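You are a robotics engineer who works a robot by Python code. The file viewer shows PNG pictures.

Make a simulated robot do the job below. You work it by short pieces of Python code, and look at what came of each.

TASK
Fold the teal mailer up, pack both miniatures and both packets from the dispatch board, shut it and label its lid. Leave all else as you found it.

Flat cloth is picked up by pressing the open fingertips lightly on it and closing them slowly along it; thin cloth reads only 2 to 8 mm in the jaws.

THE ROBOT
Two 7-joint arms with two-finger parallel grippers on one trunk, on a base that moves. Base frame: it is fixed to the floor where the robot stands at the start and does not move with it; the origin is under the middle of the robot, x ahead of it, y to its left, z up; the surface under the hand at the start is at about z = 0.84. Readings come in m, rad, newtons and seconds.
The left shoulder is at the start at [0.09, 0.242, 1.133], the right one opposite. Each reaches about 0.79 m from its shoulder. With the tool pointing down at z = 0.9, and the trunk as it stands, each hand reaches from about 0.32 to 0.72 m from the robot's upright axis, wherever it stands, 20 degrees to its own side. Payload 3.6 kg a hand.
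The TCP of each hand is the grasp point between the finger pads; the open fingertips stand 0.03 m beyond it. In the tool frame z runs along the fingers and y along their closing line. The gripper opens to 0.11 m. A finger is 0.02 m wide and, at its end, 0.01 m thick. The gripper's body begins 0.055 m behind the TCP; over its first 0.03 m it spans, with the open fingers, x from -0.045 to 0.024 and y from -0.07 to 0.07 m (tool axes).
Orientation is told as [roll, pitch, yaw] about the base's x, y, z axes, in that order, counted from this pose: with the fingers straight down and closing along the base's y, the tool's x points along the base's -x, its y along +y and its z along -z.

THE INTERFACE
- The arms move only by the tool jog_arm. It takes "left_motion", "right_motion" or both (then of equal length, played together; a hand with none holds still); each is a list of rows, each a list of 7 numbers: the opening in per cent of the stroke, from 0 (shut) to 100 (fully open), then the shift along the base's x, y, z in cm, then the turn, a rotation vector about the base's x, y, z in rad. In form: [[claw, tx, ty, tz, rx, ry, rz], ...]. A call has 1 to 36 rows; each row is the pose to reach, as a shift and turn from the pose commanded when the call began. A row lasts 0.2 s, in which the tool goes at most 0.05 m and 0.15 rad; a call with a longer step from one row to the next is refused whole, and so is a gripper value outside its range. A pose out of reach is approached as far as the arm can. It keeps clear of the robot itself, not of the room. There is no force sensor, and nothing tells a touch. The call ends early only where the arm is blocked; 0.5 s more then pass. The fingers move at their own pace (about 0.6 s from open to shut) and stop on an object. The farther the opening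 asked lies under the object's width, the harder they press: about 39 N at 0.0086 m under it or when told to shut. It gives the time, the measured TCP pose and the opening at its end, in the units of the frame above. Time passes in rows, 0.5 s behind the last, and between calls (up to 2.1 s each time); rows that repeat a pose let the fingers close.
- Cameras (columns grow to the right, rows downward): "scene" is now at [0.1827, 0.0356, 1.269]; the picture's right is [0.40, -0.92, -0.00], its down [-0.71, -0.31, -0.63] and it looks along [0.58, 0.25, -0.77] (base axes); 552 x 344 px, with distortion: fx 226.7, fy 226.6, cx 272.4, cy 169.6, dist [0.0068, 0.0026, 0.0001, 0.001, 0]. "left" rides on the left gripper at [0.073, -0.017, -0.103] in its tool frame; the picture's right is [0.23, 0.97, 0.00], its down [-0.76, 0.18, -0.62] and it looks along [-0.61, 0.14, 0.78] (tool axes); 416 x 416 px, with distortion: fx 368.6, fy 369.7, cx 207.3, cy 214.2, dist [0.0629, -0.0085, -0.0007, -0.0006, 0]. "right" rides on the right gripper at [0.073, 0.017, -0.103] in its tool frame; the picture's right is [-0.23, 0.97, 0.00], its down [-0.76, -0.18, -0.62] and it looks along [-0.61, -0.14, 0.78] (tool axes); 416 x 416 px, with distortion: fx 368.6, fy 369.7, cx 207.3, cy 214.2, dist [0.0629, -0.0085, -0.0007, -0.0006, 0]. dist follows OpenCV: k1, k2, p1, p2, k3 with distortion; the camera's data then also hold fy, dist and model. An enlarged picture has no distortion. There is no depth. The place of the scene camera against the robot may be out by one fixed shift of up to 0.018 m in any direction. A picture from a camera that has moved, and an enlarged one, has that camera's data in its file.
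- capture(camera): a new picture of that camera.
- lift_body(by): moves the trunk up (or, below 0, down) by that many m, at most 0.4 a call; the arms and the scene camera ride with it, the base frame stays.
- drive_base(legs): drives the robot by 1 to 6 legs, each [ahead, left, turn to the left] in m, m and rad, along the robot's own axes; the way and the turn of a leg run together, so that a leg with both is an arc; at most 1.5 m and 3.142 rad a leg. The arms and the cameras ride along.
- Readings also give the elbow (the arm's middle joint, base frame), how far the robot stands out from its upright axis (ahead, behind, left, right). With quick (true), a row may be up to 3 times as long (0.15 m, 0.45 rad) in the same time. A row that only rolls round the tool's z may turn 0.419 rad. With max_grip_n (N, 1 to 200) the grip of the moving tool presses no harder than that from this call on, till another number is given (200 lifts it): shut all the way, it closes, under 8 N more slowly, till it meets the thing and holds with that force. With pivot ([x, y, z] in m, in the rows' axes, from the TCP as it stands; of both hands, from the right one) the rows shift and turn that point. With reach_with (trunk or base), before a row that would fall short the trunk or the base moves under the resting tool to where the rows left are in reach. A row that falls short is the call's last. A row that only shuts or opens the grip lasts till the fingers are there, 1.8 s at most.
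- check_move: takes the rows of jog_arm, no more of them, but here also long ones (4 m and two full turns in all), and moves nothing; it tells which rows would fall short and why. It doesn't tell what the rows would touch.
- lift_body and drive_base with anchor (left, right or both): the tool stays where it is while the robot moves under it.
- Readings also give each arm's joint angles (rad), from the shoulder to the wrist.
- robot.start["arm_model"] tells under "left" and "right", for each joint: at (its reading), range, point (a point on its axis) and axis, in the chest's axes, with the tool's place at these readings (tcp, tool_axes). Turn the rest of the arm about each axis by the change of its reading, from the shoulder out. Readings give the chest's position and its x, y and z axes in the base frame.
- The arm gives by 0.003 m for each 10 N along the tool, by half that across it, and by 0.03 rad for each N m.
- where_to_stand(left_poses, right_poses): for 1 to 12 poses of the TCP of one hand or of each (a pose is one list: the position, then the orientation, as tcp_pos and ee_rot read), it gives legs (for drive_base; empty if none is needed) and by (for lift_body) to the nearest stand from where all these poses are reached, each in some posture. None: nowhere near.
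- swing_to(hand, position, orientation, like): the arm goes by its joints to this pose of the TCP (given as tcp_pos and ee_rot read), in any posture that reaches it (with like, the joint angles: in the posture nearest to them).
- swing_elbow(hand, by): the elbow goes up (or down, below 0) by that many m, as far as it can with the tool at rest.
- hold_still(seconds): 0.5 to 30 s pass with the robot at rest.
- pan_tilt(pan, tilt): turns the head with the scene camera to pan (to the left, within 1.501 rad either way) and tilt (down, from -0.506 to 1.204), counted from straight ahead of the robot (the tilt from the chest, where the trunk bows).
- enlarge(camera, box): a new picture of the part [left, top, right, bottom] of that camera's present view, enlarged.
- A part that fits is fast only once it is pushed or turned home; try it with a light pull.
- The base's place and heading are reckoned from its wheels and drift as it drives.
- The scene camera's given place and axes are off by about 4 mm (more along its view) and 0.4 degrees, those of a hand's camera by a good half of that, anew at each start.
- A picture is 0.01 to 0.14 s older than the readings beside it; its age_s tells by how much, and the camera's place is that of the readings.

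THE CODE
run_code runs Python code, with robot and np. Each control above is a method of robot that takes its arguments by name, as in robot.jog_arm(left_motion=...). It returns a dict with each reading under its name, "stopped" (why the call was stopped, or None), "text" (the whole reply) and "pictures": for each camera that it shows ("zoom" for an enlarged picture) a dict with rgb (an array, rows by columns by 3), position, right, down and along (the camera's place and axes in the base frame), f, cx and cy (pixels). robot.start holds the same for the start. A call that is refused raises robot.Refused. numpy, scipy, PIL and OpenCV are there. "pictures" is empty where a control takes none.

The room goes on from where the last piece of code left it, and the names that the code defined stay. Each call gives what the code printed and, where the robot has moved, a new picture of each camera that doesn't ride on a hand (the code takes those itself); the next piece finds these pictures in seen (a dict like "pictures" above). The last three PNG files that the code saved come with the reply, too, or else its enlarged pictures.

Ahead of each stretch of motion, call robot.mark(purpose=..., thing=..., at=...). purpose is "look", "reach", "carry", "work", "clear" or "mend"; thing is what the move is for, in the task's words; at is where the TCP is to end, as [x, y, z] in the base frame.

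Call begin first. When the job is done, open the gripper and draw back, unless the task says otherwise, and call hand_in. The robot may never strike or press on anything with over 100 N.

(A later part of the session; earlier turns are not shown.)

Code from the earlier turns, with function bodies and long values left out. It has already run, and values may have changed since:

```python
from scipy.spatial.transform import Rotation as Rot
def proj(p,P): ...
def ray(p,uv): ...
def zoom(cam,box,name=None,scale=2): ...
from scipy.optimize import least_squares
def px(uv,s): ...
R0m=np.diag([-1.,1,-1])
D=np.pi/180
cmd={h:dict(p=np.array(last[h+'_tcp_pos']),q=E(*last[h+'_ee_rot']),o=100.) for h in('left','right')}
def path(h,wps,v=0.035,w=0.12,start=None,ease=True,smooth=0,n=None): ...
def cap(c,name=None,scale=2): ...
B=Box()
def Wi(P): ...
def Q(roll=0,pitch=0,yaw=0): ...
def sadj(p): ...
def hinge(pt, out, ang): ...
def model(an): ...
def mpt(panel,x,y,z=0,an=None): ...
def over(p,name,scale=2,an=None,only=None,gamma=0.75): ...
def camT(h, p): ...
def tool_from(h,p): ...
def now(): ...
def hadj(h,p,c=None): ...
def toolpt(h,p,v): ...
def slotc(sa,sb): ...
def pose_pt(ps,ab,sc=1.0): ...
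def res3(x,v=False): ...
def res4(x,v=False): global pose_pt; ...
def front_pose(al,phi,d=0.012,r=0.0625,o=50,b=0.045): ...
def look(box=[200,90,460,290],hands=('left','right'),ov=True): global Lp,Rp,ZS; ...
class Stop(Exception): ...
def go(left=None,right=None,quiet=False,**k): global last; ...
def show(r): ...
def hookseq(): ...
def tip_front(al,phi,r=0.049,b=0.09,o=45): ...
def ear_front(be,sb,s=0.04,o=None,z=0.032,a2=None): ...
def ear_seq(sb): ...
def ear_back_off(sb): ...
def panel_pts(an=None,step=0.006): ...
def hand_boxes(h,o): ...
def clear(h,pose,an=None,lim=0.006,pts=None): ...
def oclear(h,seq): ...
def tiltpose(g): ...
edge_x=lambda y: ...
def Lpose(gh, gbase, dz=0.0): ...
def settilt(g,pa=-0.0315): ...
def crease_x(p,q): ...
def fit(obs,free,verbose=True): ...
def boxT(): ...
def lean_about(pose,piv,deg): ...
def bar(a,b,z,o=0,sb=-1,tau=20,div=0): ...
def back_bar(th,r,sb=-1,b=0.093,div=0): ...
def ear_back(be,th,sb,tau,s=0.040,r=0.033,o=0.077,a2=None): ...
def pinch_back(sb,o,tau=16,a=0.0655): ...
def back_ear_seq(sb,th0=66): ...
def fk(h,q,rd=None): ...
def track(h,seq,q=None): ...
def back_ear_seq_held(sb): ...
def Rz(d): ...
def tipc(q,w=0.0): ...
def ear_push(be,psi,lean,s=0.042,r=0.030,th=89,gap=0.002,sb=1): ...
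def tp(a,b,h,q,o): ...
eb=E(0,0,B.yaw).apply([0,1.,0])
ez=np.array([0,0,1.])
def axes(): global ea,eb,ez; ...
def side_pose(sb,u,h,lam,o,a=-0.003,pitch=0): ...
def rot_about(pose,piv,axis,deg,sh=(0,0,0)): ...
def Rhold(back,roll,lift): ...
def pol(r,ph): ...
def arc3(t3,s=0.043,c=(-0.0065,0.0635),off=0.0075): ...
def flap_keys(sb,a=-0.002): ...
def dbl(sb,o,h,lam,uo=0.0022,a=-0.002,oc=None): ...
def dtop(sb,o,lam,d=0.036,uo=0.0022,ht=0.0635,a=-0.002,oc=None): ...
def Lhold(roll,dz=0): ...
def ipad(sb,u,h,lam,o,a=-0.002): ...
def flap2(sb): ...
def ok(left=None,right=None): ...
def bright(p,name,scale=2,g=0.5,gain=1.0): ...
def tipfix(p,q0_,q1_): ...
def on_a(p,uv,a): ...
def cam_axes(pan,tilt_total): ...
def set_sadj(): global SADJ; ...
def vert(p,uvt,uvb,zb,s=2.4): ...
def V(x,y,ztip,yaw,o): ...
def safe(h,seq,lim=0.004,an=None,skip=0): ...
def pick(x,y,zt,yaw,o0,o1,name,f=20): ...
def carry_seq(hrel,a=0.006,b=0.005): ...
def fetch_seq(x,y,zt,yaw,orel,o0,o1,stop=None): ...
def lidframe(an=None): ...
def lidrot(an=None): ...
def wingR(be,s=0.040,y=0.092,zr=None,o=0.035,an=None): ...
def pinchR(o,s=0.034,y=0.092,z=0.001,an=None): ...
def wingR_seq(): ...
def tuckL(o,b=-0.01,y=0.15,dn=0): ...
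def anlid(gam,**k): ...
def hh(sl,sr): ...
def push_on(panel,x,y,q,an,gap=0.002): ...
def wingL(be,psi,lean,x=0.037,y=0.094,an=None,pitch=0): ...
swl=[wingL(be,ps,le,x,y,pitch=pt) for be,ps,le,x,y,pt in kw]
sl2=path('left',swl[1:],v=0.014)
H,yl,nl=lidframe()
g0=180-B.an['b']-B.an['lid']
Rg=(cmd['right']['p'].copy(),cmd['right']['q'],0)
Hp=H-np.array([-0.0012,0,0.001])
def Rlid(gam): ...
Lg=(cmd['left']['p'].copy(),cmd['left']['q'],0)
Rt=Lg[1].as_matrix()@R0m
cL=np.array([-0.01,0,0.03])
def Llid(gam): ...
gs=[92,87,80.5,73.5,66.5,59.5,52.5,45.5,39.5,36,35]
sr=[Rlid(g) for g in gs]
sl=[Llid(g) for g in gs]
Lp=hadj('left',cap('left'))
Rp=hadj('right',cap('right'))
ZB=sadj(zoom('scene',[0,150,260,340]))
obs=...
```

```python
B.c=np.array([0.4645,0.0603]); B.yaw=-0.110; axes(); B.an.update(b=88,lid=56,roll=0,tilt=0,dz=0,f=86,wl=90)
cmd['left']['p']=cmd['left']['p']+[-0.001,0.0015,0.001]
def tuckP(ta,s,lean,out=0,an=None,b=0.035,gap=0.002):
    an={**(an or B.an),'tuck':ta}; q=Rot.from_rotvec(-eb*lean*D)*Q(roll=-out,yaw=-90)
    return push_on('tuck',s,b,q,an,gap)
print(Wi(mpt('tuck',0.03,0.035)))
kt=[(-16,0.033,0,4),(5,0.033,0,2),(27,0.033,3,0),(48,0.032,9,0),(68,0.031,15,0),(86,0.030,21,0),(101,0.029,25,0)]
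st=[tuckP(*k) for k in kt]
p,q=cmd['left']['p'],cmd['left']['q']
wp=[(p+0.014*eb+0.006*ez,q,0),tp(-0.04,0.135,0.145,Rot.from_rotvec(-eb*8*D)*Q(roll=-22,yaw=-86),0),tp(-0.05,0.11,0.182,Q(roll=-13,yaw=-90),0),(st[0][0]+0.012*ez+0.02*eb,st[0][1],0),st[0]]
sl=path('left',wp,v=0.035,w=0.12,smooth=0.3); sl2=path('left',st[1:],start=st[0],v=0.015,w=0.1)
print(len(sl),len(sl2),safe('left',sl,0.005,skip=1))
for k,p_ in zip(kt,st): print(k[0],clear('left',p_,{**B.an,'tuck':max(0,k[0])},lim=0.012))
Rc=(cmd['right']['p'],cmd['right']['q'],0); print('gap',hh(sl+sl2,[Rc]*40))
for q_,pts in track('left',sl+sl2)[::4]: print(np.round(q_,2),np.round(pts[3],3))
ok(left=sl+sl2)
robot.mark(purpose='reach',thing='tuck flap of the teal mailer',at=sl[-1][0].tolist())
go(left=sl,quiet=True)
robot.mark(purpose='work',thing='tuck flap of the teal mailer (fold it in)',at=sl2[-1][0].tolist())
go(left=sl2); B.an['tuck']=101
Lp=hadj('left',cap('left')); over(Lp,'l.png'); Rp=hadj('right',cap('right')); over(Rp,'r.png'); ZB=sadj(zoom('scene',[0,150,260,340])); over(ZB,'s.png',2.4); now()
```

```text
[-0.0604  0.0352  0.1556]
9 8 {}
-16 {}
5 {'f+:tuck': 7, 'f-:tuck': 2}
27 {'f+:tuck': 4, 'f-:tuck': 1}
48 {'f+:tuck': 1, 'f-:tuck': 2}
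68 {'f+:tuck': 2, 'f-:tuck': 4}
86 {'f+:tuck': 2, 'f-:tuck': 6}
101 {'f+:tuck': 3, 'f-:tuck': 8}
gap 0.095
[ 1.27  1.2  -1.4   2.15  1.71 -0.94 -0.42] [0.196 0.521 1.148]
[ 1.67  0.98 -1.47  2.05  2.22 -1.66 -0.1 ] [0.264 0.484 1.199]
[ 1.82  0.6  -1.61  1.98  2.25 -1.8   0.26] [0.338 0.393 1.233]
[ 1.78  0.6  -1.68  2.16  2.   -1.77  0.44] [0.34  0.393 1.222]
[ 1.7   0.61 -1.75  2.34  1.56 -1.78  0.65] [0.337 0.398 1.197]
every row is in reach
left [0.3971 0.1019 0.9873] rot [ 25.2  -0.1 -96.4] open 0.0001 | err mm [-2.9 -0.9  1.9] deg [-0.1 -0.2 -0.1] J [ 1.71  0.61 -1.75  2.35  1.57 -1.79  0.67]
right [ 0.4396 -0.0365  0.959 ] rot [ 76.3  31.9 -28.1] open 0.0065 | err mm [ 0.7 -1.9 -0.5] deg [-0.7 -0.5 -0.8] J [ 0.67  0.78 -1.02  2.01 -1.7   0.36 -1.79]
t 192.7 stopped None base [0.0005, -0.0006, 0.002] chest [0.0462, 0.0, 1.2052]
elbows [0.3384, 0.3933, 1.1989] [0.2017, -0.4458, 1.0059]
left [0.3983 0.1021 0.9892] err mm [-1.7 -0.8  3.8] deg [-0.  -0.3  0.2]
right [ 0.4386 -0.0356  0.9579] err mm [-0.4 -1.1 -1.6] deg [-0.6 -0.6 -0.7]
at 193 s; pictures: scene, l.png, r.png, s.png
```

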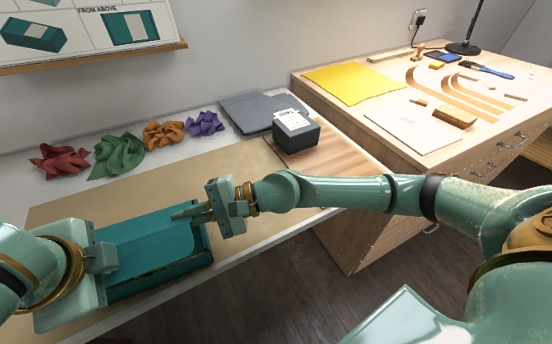

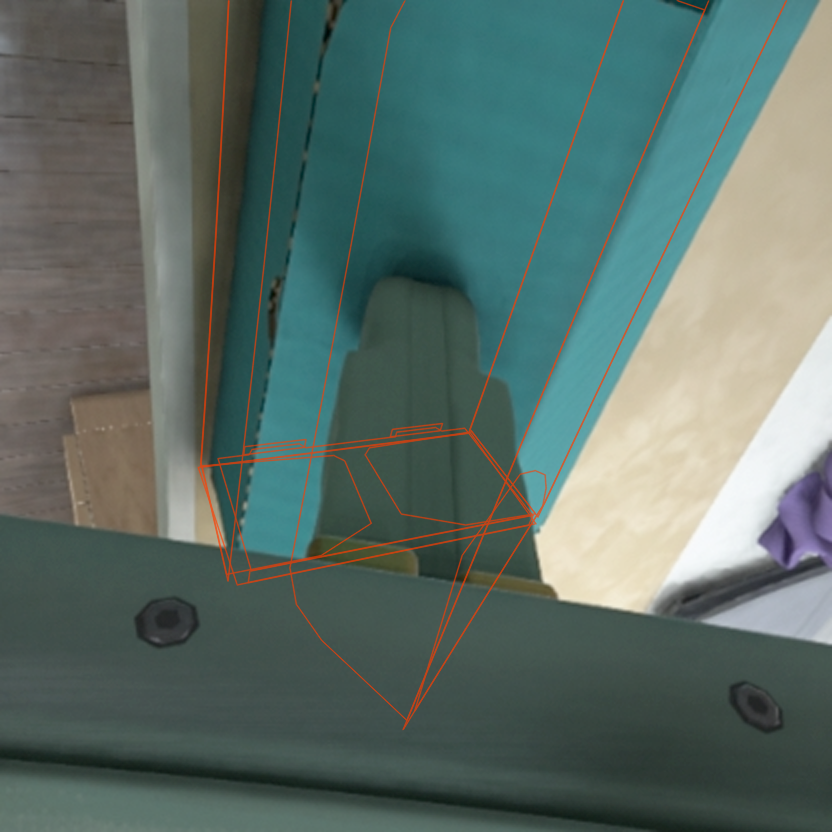

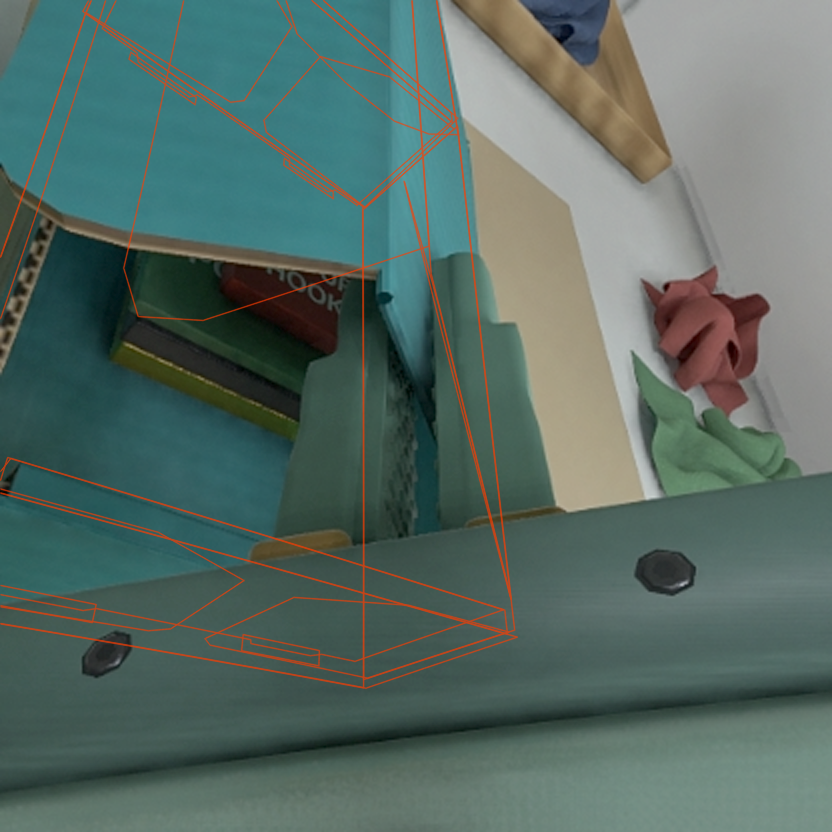

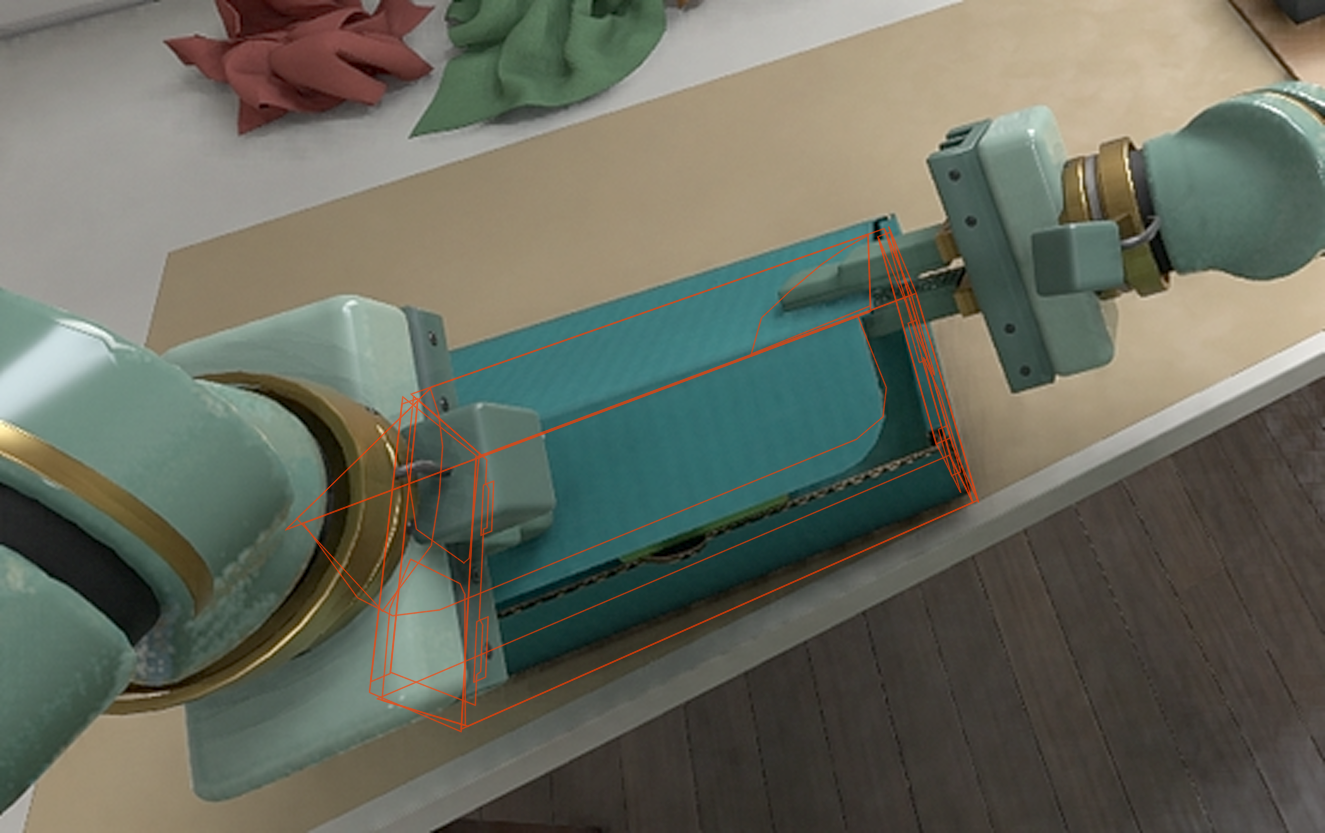

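```python
def fit2(pts,lines,free,prior={}):
    def get(k): return {'x':B.c[0],'y':B.c[1],'yaw':B.yaw}[k] if k in('x','y','yaw') else B.an.get(k,0.)
    def put(v):
        for k,t in zip(free,v):
            if k=='x': B.c[0]=t
            elif k=='y': B.c[1]=t
            elif k=='yaw': B.yaw=t
            else: B.an[k]=t
    def f(v):
        put(v); e=[proj(p,mpt(pn,*xy))-px(uv,s) for p,s,pn,xy,uv in pts]
        for p,s,pn,a,b,uvs in lines:
            A,Bq=mpt(pn,*a),mpt(pn,*b); n=np.cross(A-p['position'],Bq-p['position']); n/=np.linalg.norm(n)
            e.append(ray(p,[px(u,s) for u in uvs])@n/np.linalg.norm(ray(p,[px(u,s) for u in uvs]),axis=1)*p['f'])
        e.append([(get(k)-m)/sd for k,(m,sd) in prior.items()])
        return np.concatenate(e)
    s=least_squares(f,[get(k) for k in free],x_scale=[0.001 if k in('x','y') else 0.01 if k=='yaw' else 1 for k in free]); e=f(s.x); axes()
    print({k:round(float(t),4) for k,t in zip(free,s.x)},'res',np.round(e,1).tolist())
pts=[(ZB,2.4,'lid',(0.1285,-0.1017,-0.002),(870,314)),(ZB,2.4,'lid',(0,-0.1017,-0.002),(875,220)),(ZB,2.4,'f',(0.0625,0.1103),(941,450)),(ZB,2.4,'f',(0,0.1103,-0.002),(970,490)),(ZB,2.4,'tuck',(0.037,-0.0965,-0.002),(886,410)),
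 (Rp,2,'tuck',(0,-0.0965),(380,280)),(Rp,2,'tuck',(0.037,-0.0965),(60,226))]
lines=[(ZB,2.4,'lid',(0,-0.1,-0.002),(0,0.1,-0.002),[(455,350)]),(ZB,2.4,'tuck',(0.0555,-0.07,-0.002),(0.0555,0.07,-0.002),[(500,600),(800,487)]),(ZB,2.4,'f',(0.0625,-0.1),(0.0625,0.1),[(505,612),(850,480)]),(ZB,2.4,'f',(0,-0.1,-0.002),(0,0.1,-0.002),[(510,676)]),
 (Lp,2,'tuck',(0.0555,-0.07,-0.002),(0.0555,0.07,-0.002),[(322,60),(243,525)]),(Lp,2,'f',(0,-0.1,-0.002),(0,0.1,-0.002),[(265,0),(214,440)]),(Lp,2,'lid',(0,-0.1,-0.002),(0,0.1,-0.002),[(822,0),(545,520)]),(Lp,2,'lid',(0.1285,-0.1,-0.002),(0.1285,0.1,-0.002),[(718,10),(530,430)])]
fit2(pts,lines,['x','y','yaw','f','b','lid','tuck','tilt','roll','dz'],dict(f=(86,1),b=(88,1),tilt=(0,0.5),roll=(0,0.4),dz=(0,1)))
for b_ in(0.07,0,-0.07): print(np.round(Wi(mpt('tuck',0,b_)),4),np.round(Wi(mpt('tuck',0.0555,b_,-0.002)),4))
print('wall',np.round(Wi(mpt('f',0.0625,0)),4),'Ltip',np.round(Wi(cmd['left']['p']+0.03*cmd['left']['q'].apply([0,0,-1.])),4))
over(Lp,'l.png'); over(Rp,'r.png'); over(ZB,'s.png',2.4);
```

```text
{'x': 0.4732, 'y': 0.0532, 'yaw': -0.1661, 'f': 86.0349, 'b': 90.9781, 'lid': 56.8572, 'tuck': 61.095, 'tilt': 0.2622, 'roll': 0.3186, 'dz': 0.9622} res [6.4, 2.8, 4.0, 1.1, 4.6, -1.6, 2.4, 3.1, 4.4, 3.3, -3.5, -0.9, 11.4, -1.6, 0.5, 3.8, 5.4, 0.7, -1.2, 0.2, 1.2, 5.3, 2.2, -2.8, -3.5, 0.7, -1.8, 3.6, 0.0, 3.0, 0.5, 0.8, 1.0]
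[-0.0447  0.0697  0.1321] [-0.0944  0.0698  0.1067]
[-0.0447 -0.0007  0.1317] [-0.0944 -0.0006  0.1063]
[-0.0447 -0.0711  0.1313] [-0.0944 -0.071   0.1059]
wall [-0.071  -0.0003  0.0637] Ltip [-0.0678  0.0376  0.115 ]
at 193 s; pictures: l.png, r.png, s.png
```

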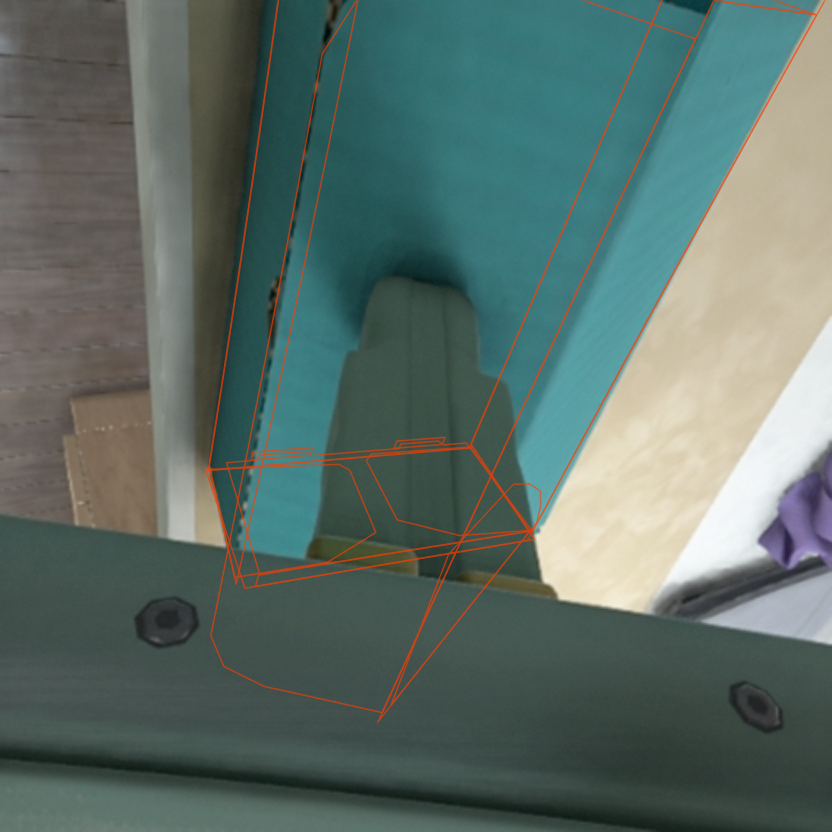

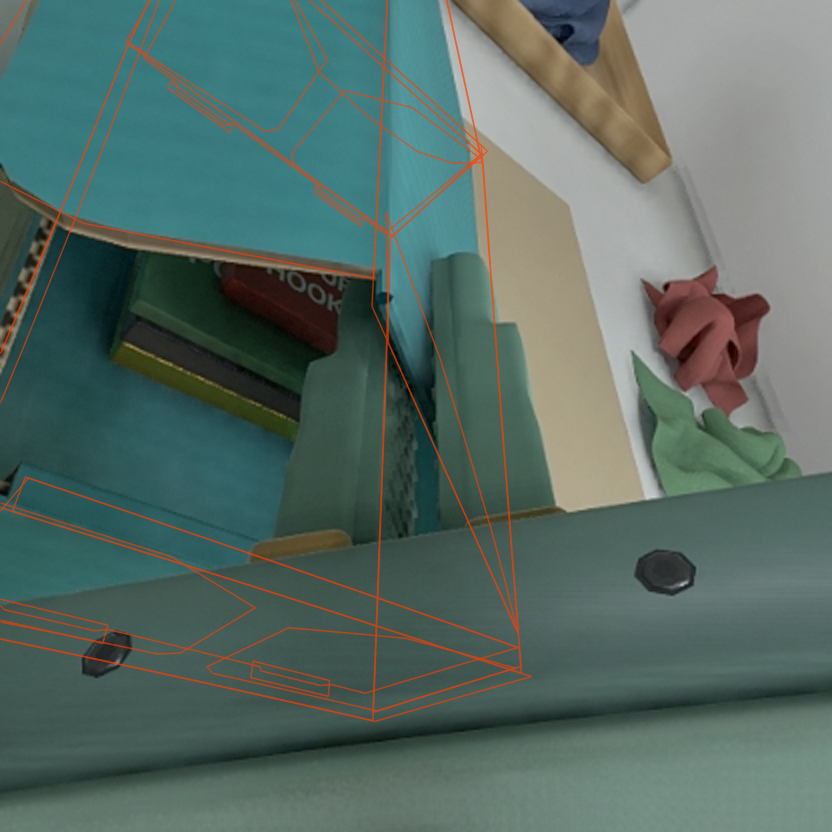

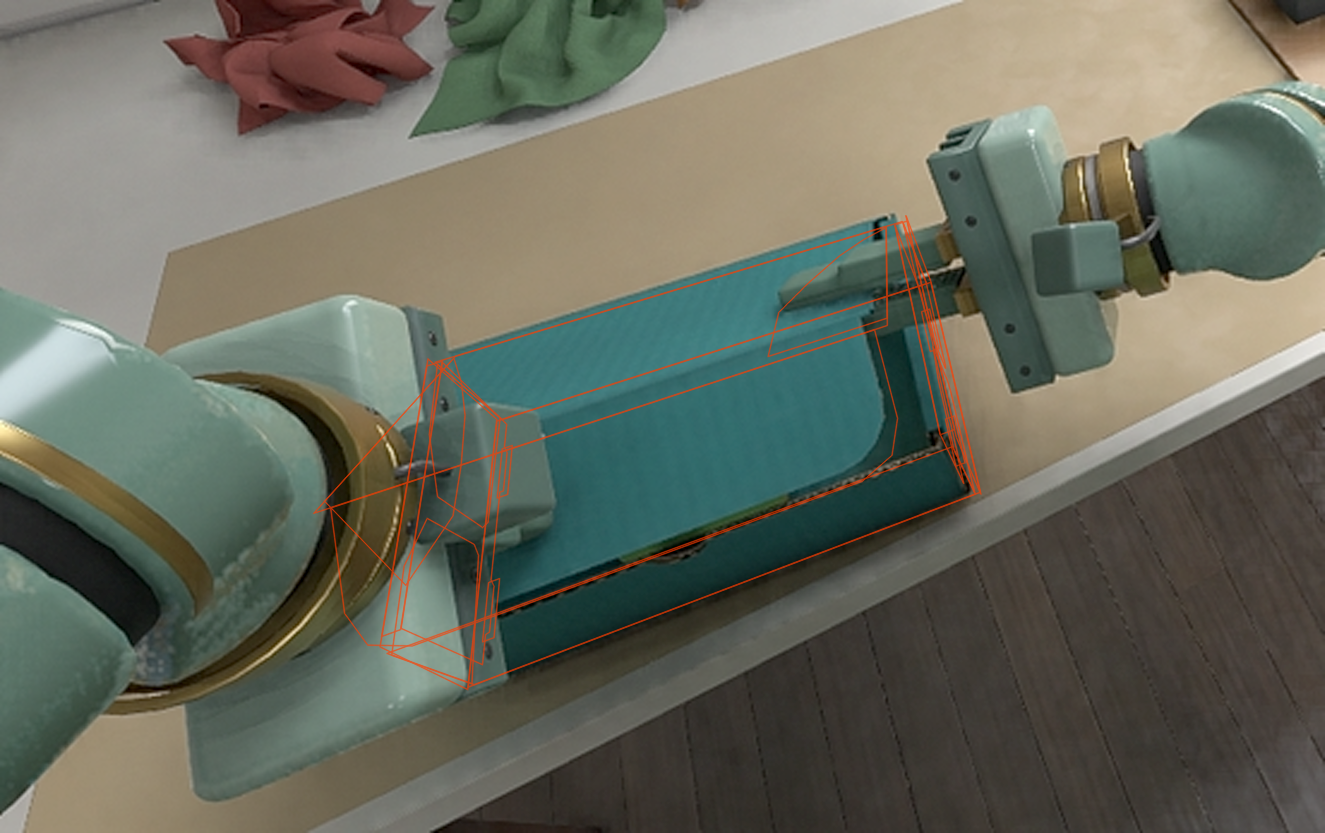

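```python
B.c=np.array([0.470,0.059]); B.yaw=-0.15; B.an.update(b=89,lid=56,tuck=85,tilt=0,roll=0,dz=0)
pts[-1]=(Rp,2,'tuck',(0.037,-0.0965),(128,247)); pts[-2]=(Rp,2,'tuck',(0.001,-0.0965),(378,281))
fit2(pts,lines,['x','y','yaw','f','b','lid','tuck','tilt','roll','dz'],dict(f=(86,1),b=(88,1),tilt=(0,0.5),roll=(0,0.4),dz=(0,1)))
for b_ in(0.07,0,-0.07): print(np.round(Wi(mpt('tuck',0,b_)),4),np.round(Wi(mpt('tuck',0.0555,b_,-0.002)),4))
pa,qa=tool_from('left',cap('left'))
print('wall',np.round(Wi(mpt('f',0.0625,0)),4),'Ltip',np.round(Wi(pa+0.03*qa.apply([0,0,-1.])),4),clear('left',(pa,qa,0),lim=0.01))
over(Lp,'l.png'); over(Rp,'r.png'); over(ZB,'s.png',2.4);
```

```text
{'x': 0.4748, 'y': 0.0582, 'yaw': -0.1467, 'f': 85.2807, 'b': 89.1462, 'lid': 59.0137, 'tuck': 64.446, 'tilt': -0.2429, 'roll': 0.1963, 'dz': -0.6722} res [1.4, 1.2, -1.4, 0.8, 0.7, -1.8, -1.2, 2.6, 0.1, 1.1, 3.6, 0.3, -1.4, -0.2, 1.1, 2.8, 2.7, -0.5, -0.4, -1.0, -2.2, -1.0, 0.7, -0.4, -1.4, -0.6, 0.3, 2.7, -0.7, 1.1, -0.5, 0.5, -0.7]
[-0.0419  0.07    0.1295] [-0.0902  0.0701  0.1013]
[-0.0419 -0.0004  0.1293] [-0.0902 -0.0003  0.1011]
[-0.042  -0.0709  0.129 ] [-0.0902 -0.0708  0.1009]
wall [-0.0713 -0.0002  0.062 ] Ltip [-0.0693  0.0327  0.1189] {'f+:tuck': 4, 'f-:tuck': 5}
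at 193 s; pictures: l.png, r.png, s.png
```

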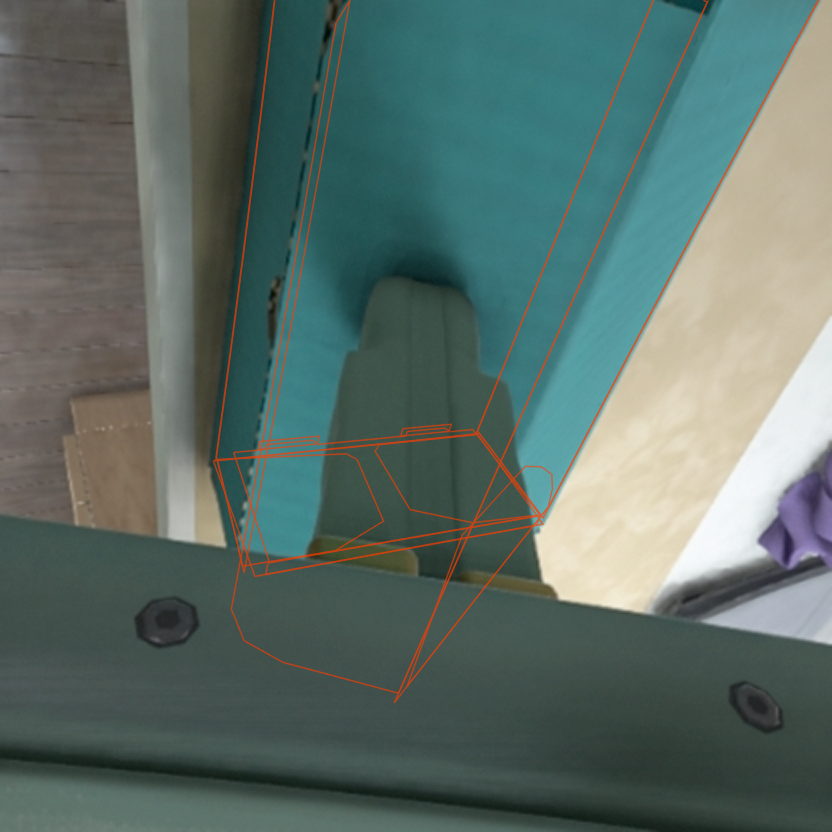

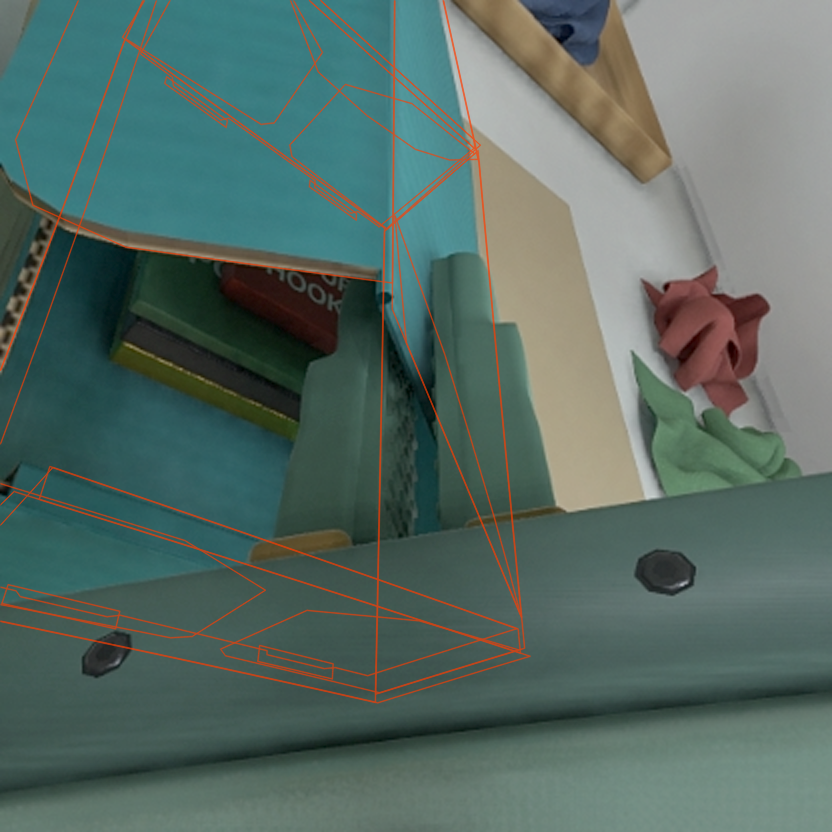

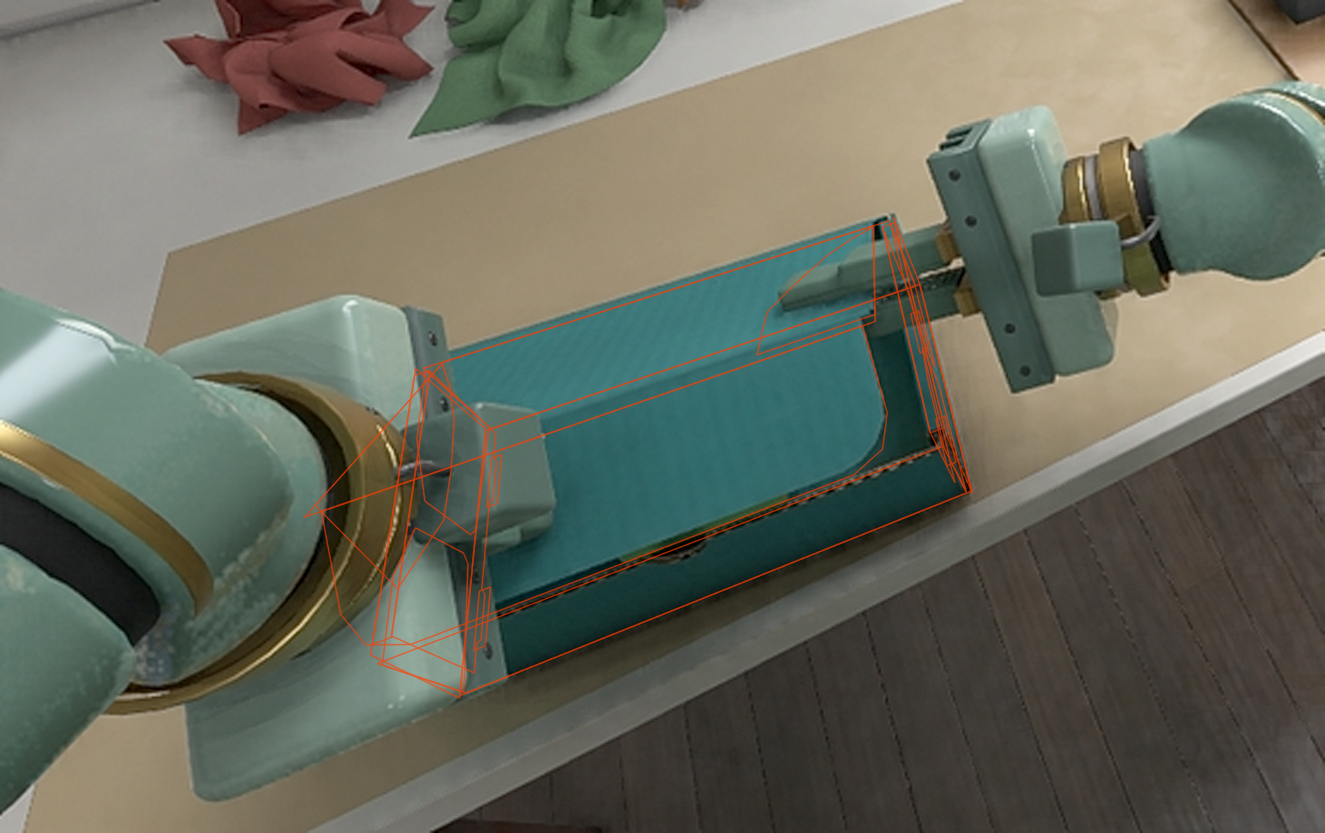

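```python
cmd['left']['p']=cmd['left']['p']+[-0.0015,-0.0008,0.001]
B.an.update(tilt=0,roll=0,dz=0)
tg=tuckP(99,0.041,17,b=0.028,gap=0.0005); print(np.round(Wi(tg[0]+0.03*tg[1].apply([0,0,-1.])),4))
sl=path('left',[tg],v=0.008,w=0.05); print(len(sl)); ok(left=sl)
robot.mark(purpose='work',thing='tuck flap of the teal mailer (fold it in)',at=sl[-1][0].tolist())
go(left=sl); B.an['tuck']=97
Lp=hadj('left',cap('left')); over(Lp,'l.png'); Rp=hadj('right',cap('right')); over(Rp,'r.png'); ZB=sadj(zoom('scene',[0,150,260,340])); over(ZB,'s.png',2.4); now()
```

```text
[-0.0661  0.0282  0.0953]
5
every row is in reach
left [0.4062 0.0955 0.9695] rot [ 17.1  -0.1 -98.4] open 0.0001 | err mm [ 1.3 -1.6  2.4] deg [-0.1 -0.1  0. ] J [ 1.67  0.59 -1.73  2.22  1.66 -1.72  0.5 ]
right [ 0.4393 -0.0361  0.9588] rot [ 76.1  31.9 -28.1] open 0.0065 | err mm [ 0.4 -1.5 -0.7] deg [-0.9 -0.5 -0.7] J [ 0.67  0.78 -1.02  2.01 -1.7   0.36 -1.79]
t 194.0 stopped None base [0.0005, -0.0006, 0.002] chest [0.0466, -0.0002, 1.2051]
elbows [0.3435, 0.3908, 1.1914] [0.2017, -0.4458, 1.0059]
left [0.4072 0.0956 0.9681] err mm [ 2.3 -1.4  1. ] deg [ 0.1 -0.1  0.2]
right [ 0.4401 -0.0363  0.9582] err mm [ 1.2 -1.8 -1.2] deg [-0.8 -0.4 -0.5]
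at 194 s; pictures: scene, l.png, r.png, s.png
```

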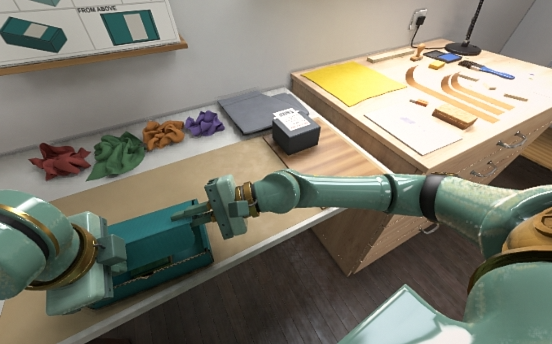

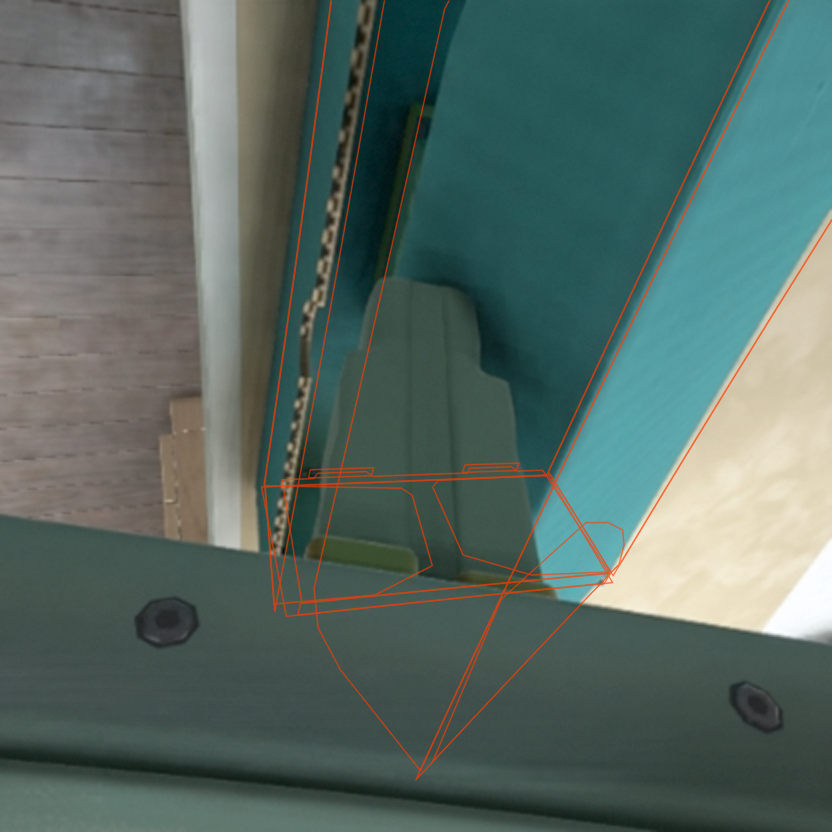

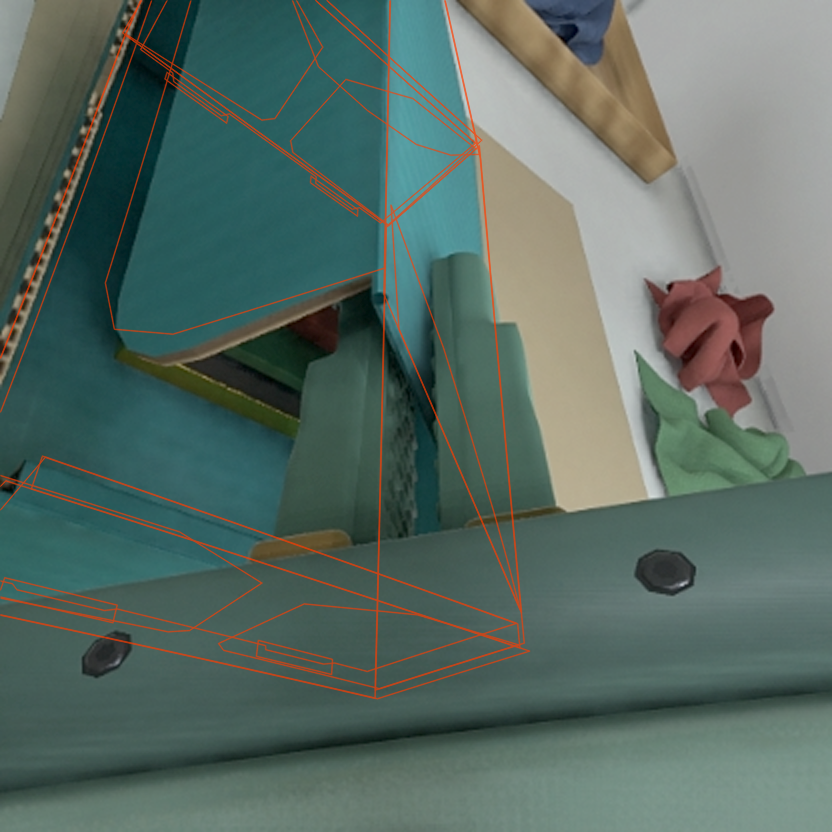

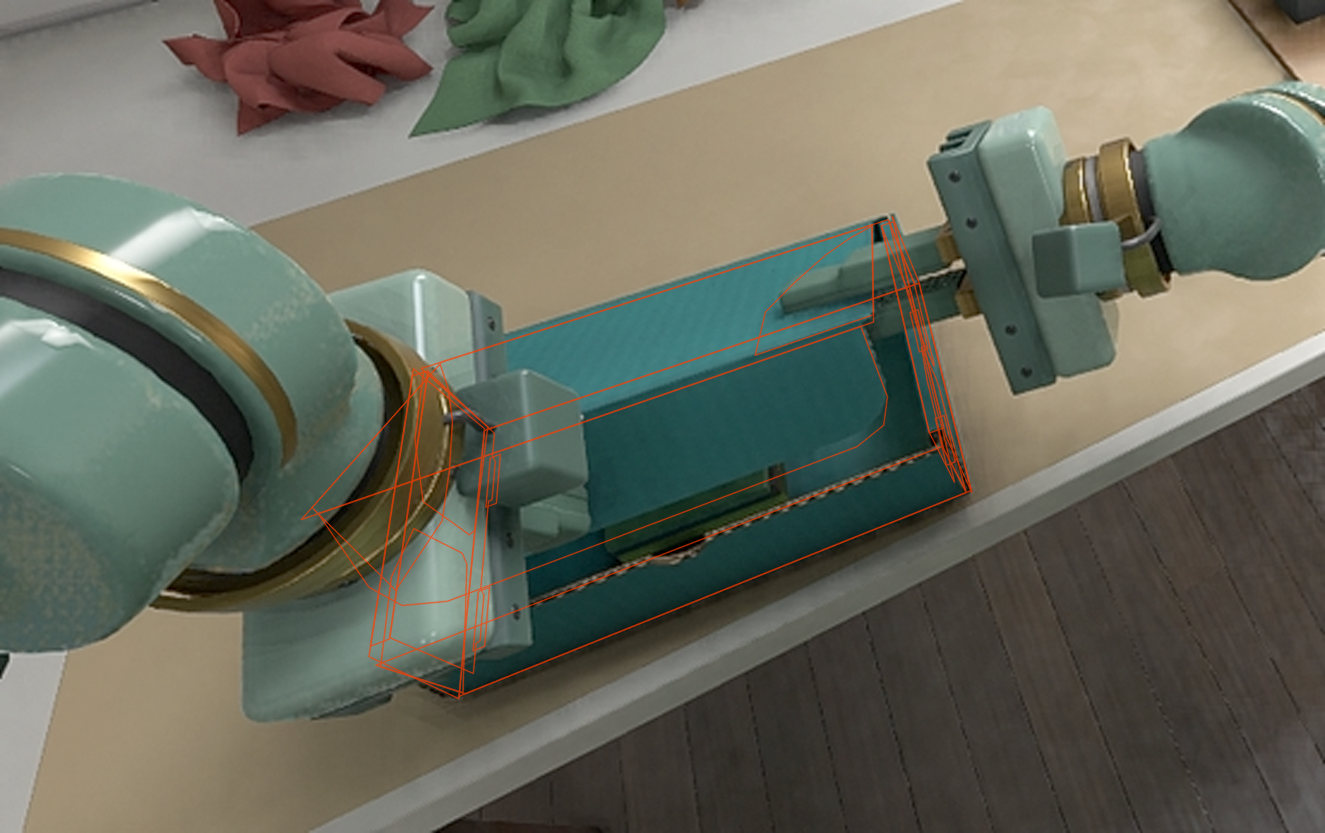

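```python
pts=[(ZB,2.4,'lid',(0.1285,-0.1017,-0.002),(872,317)),(ZB,2.4,'lid',(0,-0.1017,-0.002),(875,220)),(ZB,2.4,'f',(0.0625,0.1103),(941,450)),(ZB,2.4,'f',(0,0.1103,-0.002),(970,490)),
 (Rp,2,'tuck',(0.001,-0.0965),(372,284)),(Rp,2,'tuck',(0.037,-0.0965),(205,357))]
lines=[(ZB,2.4,'lid',(0,-0.1,-0.002),(0,0.1,-0.002),[(512,332)]),(ZB,2.4,'tuck',(0.0555,-0.07,-0.002),(0.0555,0.07,-0.002),[(600,530),(780,460)]),(ZB,2.4,'f',(0.0625,-0.1),(0.0625,0.1),[(535,602),(850,480)]),(ZB,2.4,'f',(0,-0.1,-0.002),(0,0.1,-0.002),[(510,677)]),
 (Lp,2,'tuck',(0.0555,-0.07,-0.002),(0.0555,0.07,-0.002),[(440,80),(400,265)]),(Lp,2,'f',(0,-0.1,-0.002),(0,0.1,-0.002),[(319,0),(260,430)]),(Lp,2,'f',(0.0625,-0.1),(0.0625,0.1),[(375,0),(290,500)]),(Lp,2,'lid',(0,-0.1,-0.002),(0,0.1,-0.002),[(830,210),(620,545)]),(Rp,2,'tuck',(0.0555,-0.07,-0.002),(0.0555,0.07,-0.002),[(197,0),(122,290)]),(Rp,2,'f',(0.0625,-0.1),(0.0625,0.1),[(138,0),(10,350)])]
fit2(pts,lines,['x','y','yaw','f','b','lid','tuck','tilt','roll','dz'],dict(f=(86,1),b=(88,1),tilt=(0,0.5),roll=(0,0.4),dz=(0,1)))
print(np.round(Wi(mpt('tuck',0,0)),4),np.round(Wi(mpt('tuck',0.0555,0,-0.002)),4))
pa,qa=tool_from('left',cap('left')); ct=Wi(pa+0.03*qa.apply([0,0,-1.])+tipc(qa))
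print('wall',np.round(Wi(mpt('f',0.0625,0)),4),'L corners',np.round(ct,4),clear('left',(pa,qa,0),lim=0.01))
```

```text
{'x': 0.4736, 'y': 0.0585, 'yaw': -0.1412, 'f': 83.9127, 'b': 89.2353, 'lid': 59.0599, 'tuck': 103.9606, 'tilt': -1.0782, 'roll': 0.0567, 'dz': -0.7925} res [0.2, -0.3, -1.6, 1.9, 1.0, -0.7, -0.8, 3.2, 3.2, -0.9, -6.7, 0.5, 2.7, 2.2, 2.9, -1.9, -1.7, -2.1, -1.5, -0.4, -1.2, 1.8, -1.1, -0.0, -1.2, -3.7, -3.1, -2.1, 1.5, 1.9, -2.1, 1.2, -2.2, 0.1, -0.8]
[-0.0403 -0.0001  0.1285] [-0.0602 -0.0001  0.0763]
wall [-0.0719 -0.0001  0.0618] L corners [[-0.0717  0.0174  0.0933]
 [-0.0526  0.0174  0.0992]
 [-0.0717  0.0374  0.0933]
 [-0.0526  0.0374  0.0992]] {'f+:tuck': 2, 'f-:tuck': 10}
at 194 s; pictures: none, as the robot has not moved
```

```python
B.an.update(tilt=0,roll=0,dz=0,lid=60); H,yl,nl=lidframe()
Lg=(cmd['left']['p'].copy(),cmd['left']['q'],0); Rg=(cmd['right']['p'].copy(),cmd['right']['q'],0)
ds=[1.5,4.5,7.5,9.7,10.5]
sl=[rot_about(Lg,H,eb,-d) for d in ds]; sr=[rot_about(Rg,H,eb,-d) for d in ds]
an={**B.an,'lid':70.5}; print(clear('left',sl[-1],an,lim=0.012),{k:v for k,v in clear('right',sr[-1],an,lim=0.02).items() if k.split(':')[1] not in('wr','lid')})
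ok(left=sl,right=sr)
robot.mark(purpose='work',thing='lid of the teal mailer (lower it, tuck inside the front wall)',at=sr[-1][0].tolist())
go(left=sl,right=sr); B.an=an
Lp=hadj('left',cap('left')); over(Lp,'l.png'); Rp=hadj('right',cap('right')); over(Rp,'r.png'); ZB=sadj(zoom('scene',[0,150,260,340])); over(ZB,'s.png',2.4); now()
```

```text
{'f+:f': 10, 'f+:tuck': 2, 'f-:f': 5, 'f-:tuck': 10, 'F+:tuck': 10} {'f+:tuck': 18, 'f-:tuck': 15, 'F+:tuck': 15, 'F-:tuck': 10, 'F-:or': 19, 'F-:sr': 17, 'F-:ir': 18}
every row is in reach
left [0.3947 0.0978 0.9428] rot [ 27.3   0.1 -98.4] open 0.0001 | err mm [-1.3 -0.5  2.3] deg [0.  0.2 0. ] J [ 1.57  0.6  -1.81  2.33  1.34 -1.76  0.66]
right [ 0.4313 -0.0342  0.9422] rot [ 80.4  22.2 -26.1] open 0.0066 | err mm [ 0.7 -0.8 -0.2] deg [-0.2 -0.5 -0.8] J [ 0.58  0.76 -1.01  2.   -1.59  0.28 -2.1 ]
t 195.5 stopped None base [0.0005, -0.0006, 0.002] chest [0.0466, -0.0002, 1.2052]
elbows [0.3348, 0.3909, 1.1597] [0.1892, -0.4398, 0.9925]
left [0.3971 0.0981 0.9407] err mm [ 1.1 -0.2  0.2] deg [0.2 0.1 0.1]
right [ 0.4308 -0.0326  0.9415] err mm [ 0.2  0.7 -1. ] deg [-0.3 -0.3 -0.5]
at 195 s; pictures: scene, l.png, r.png, s.png
```

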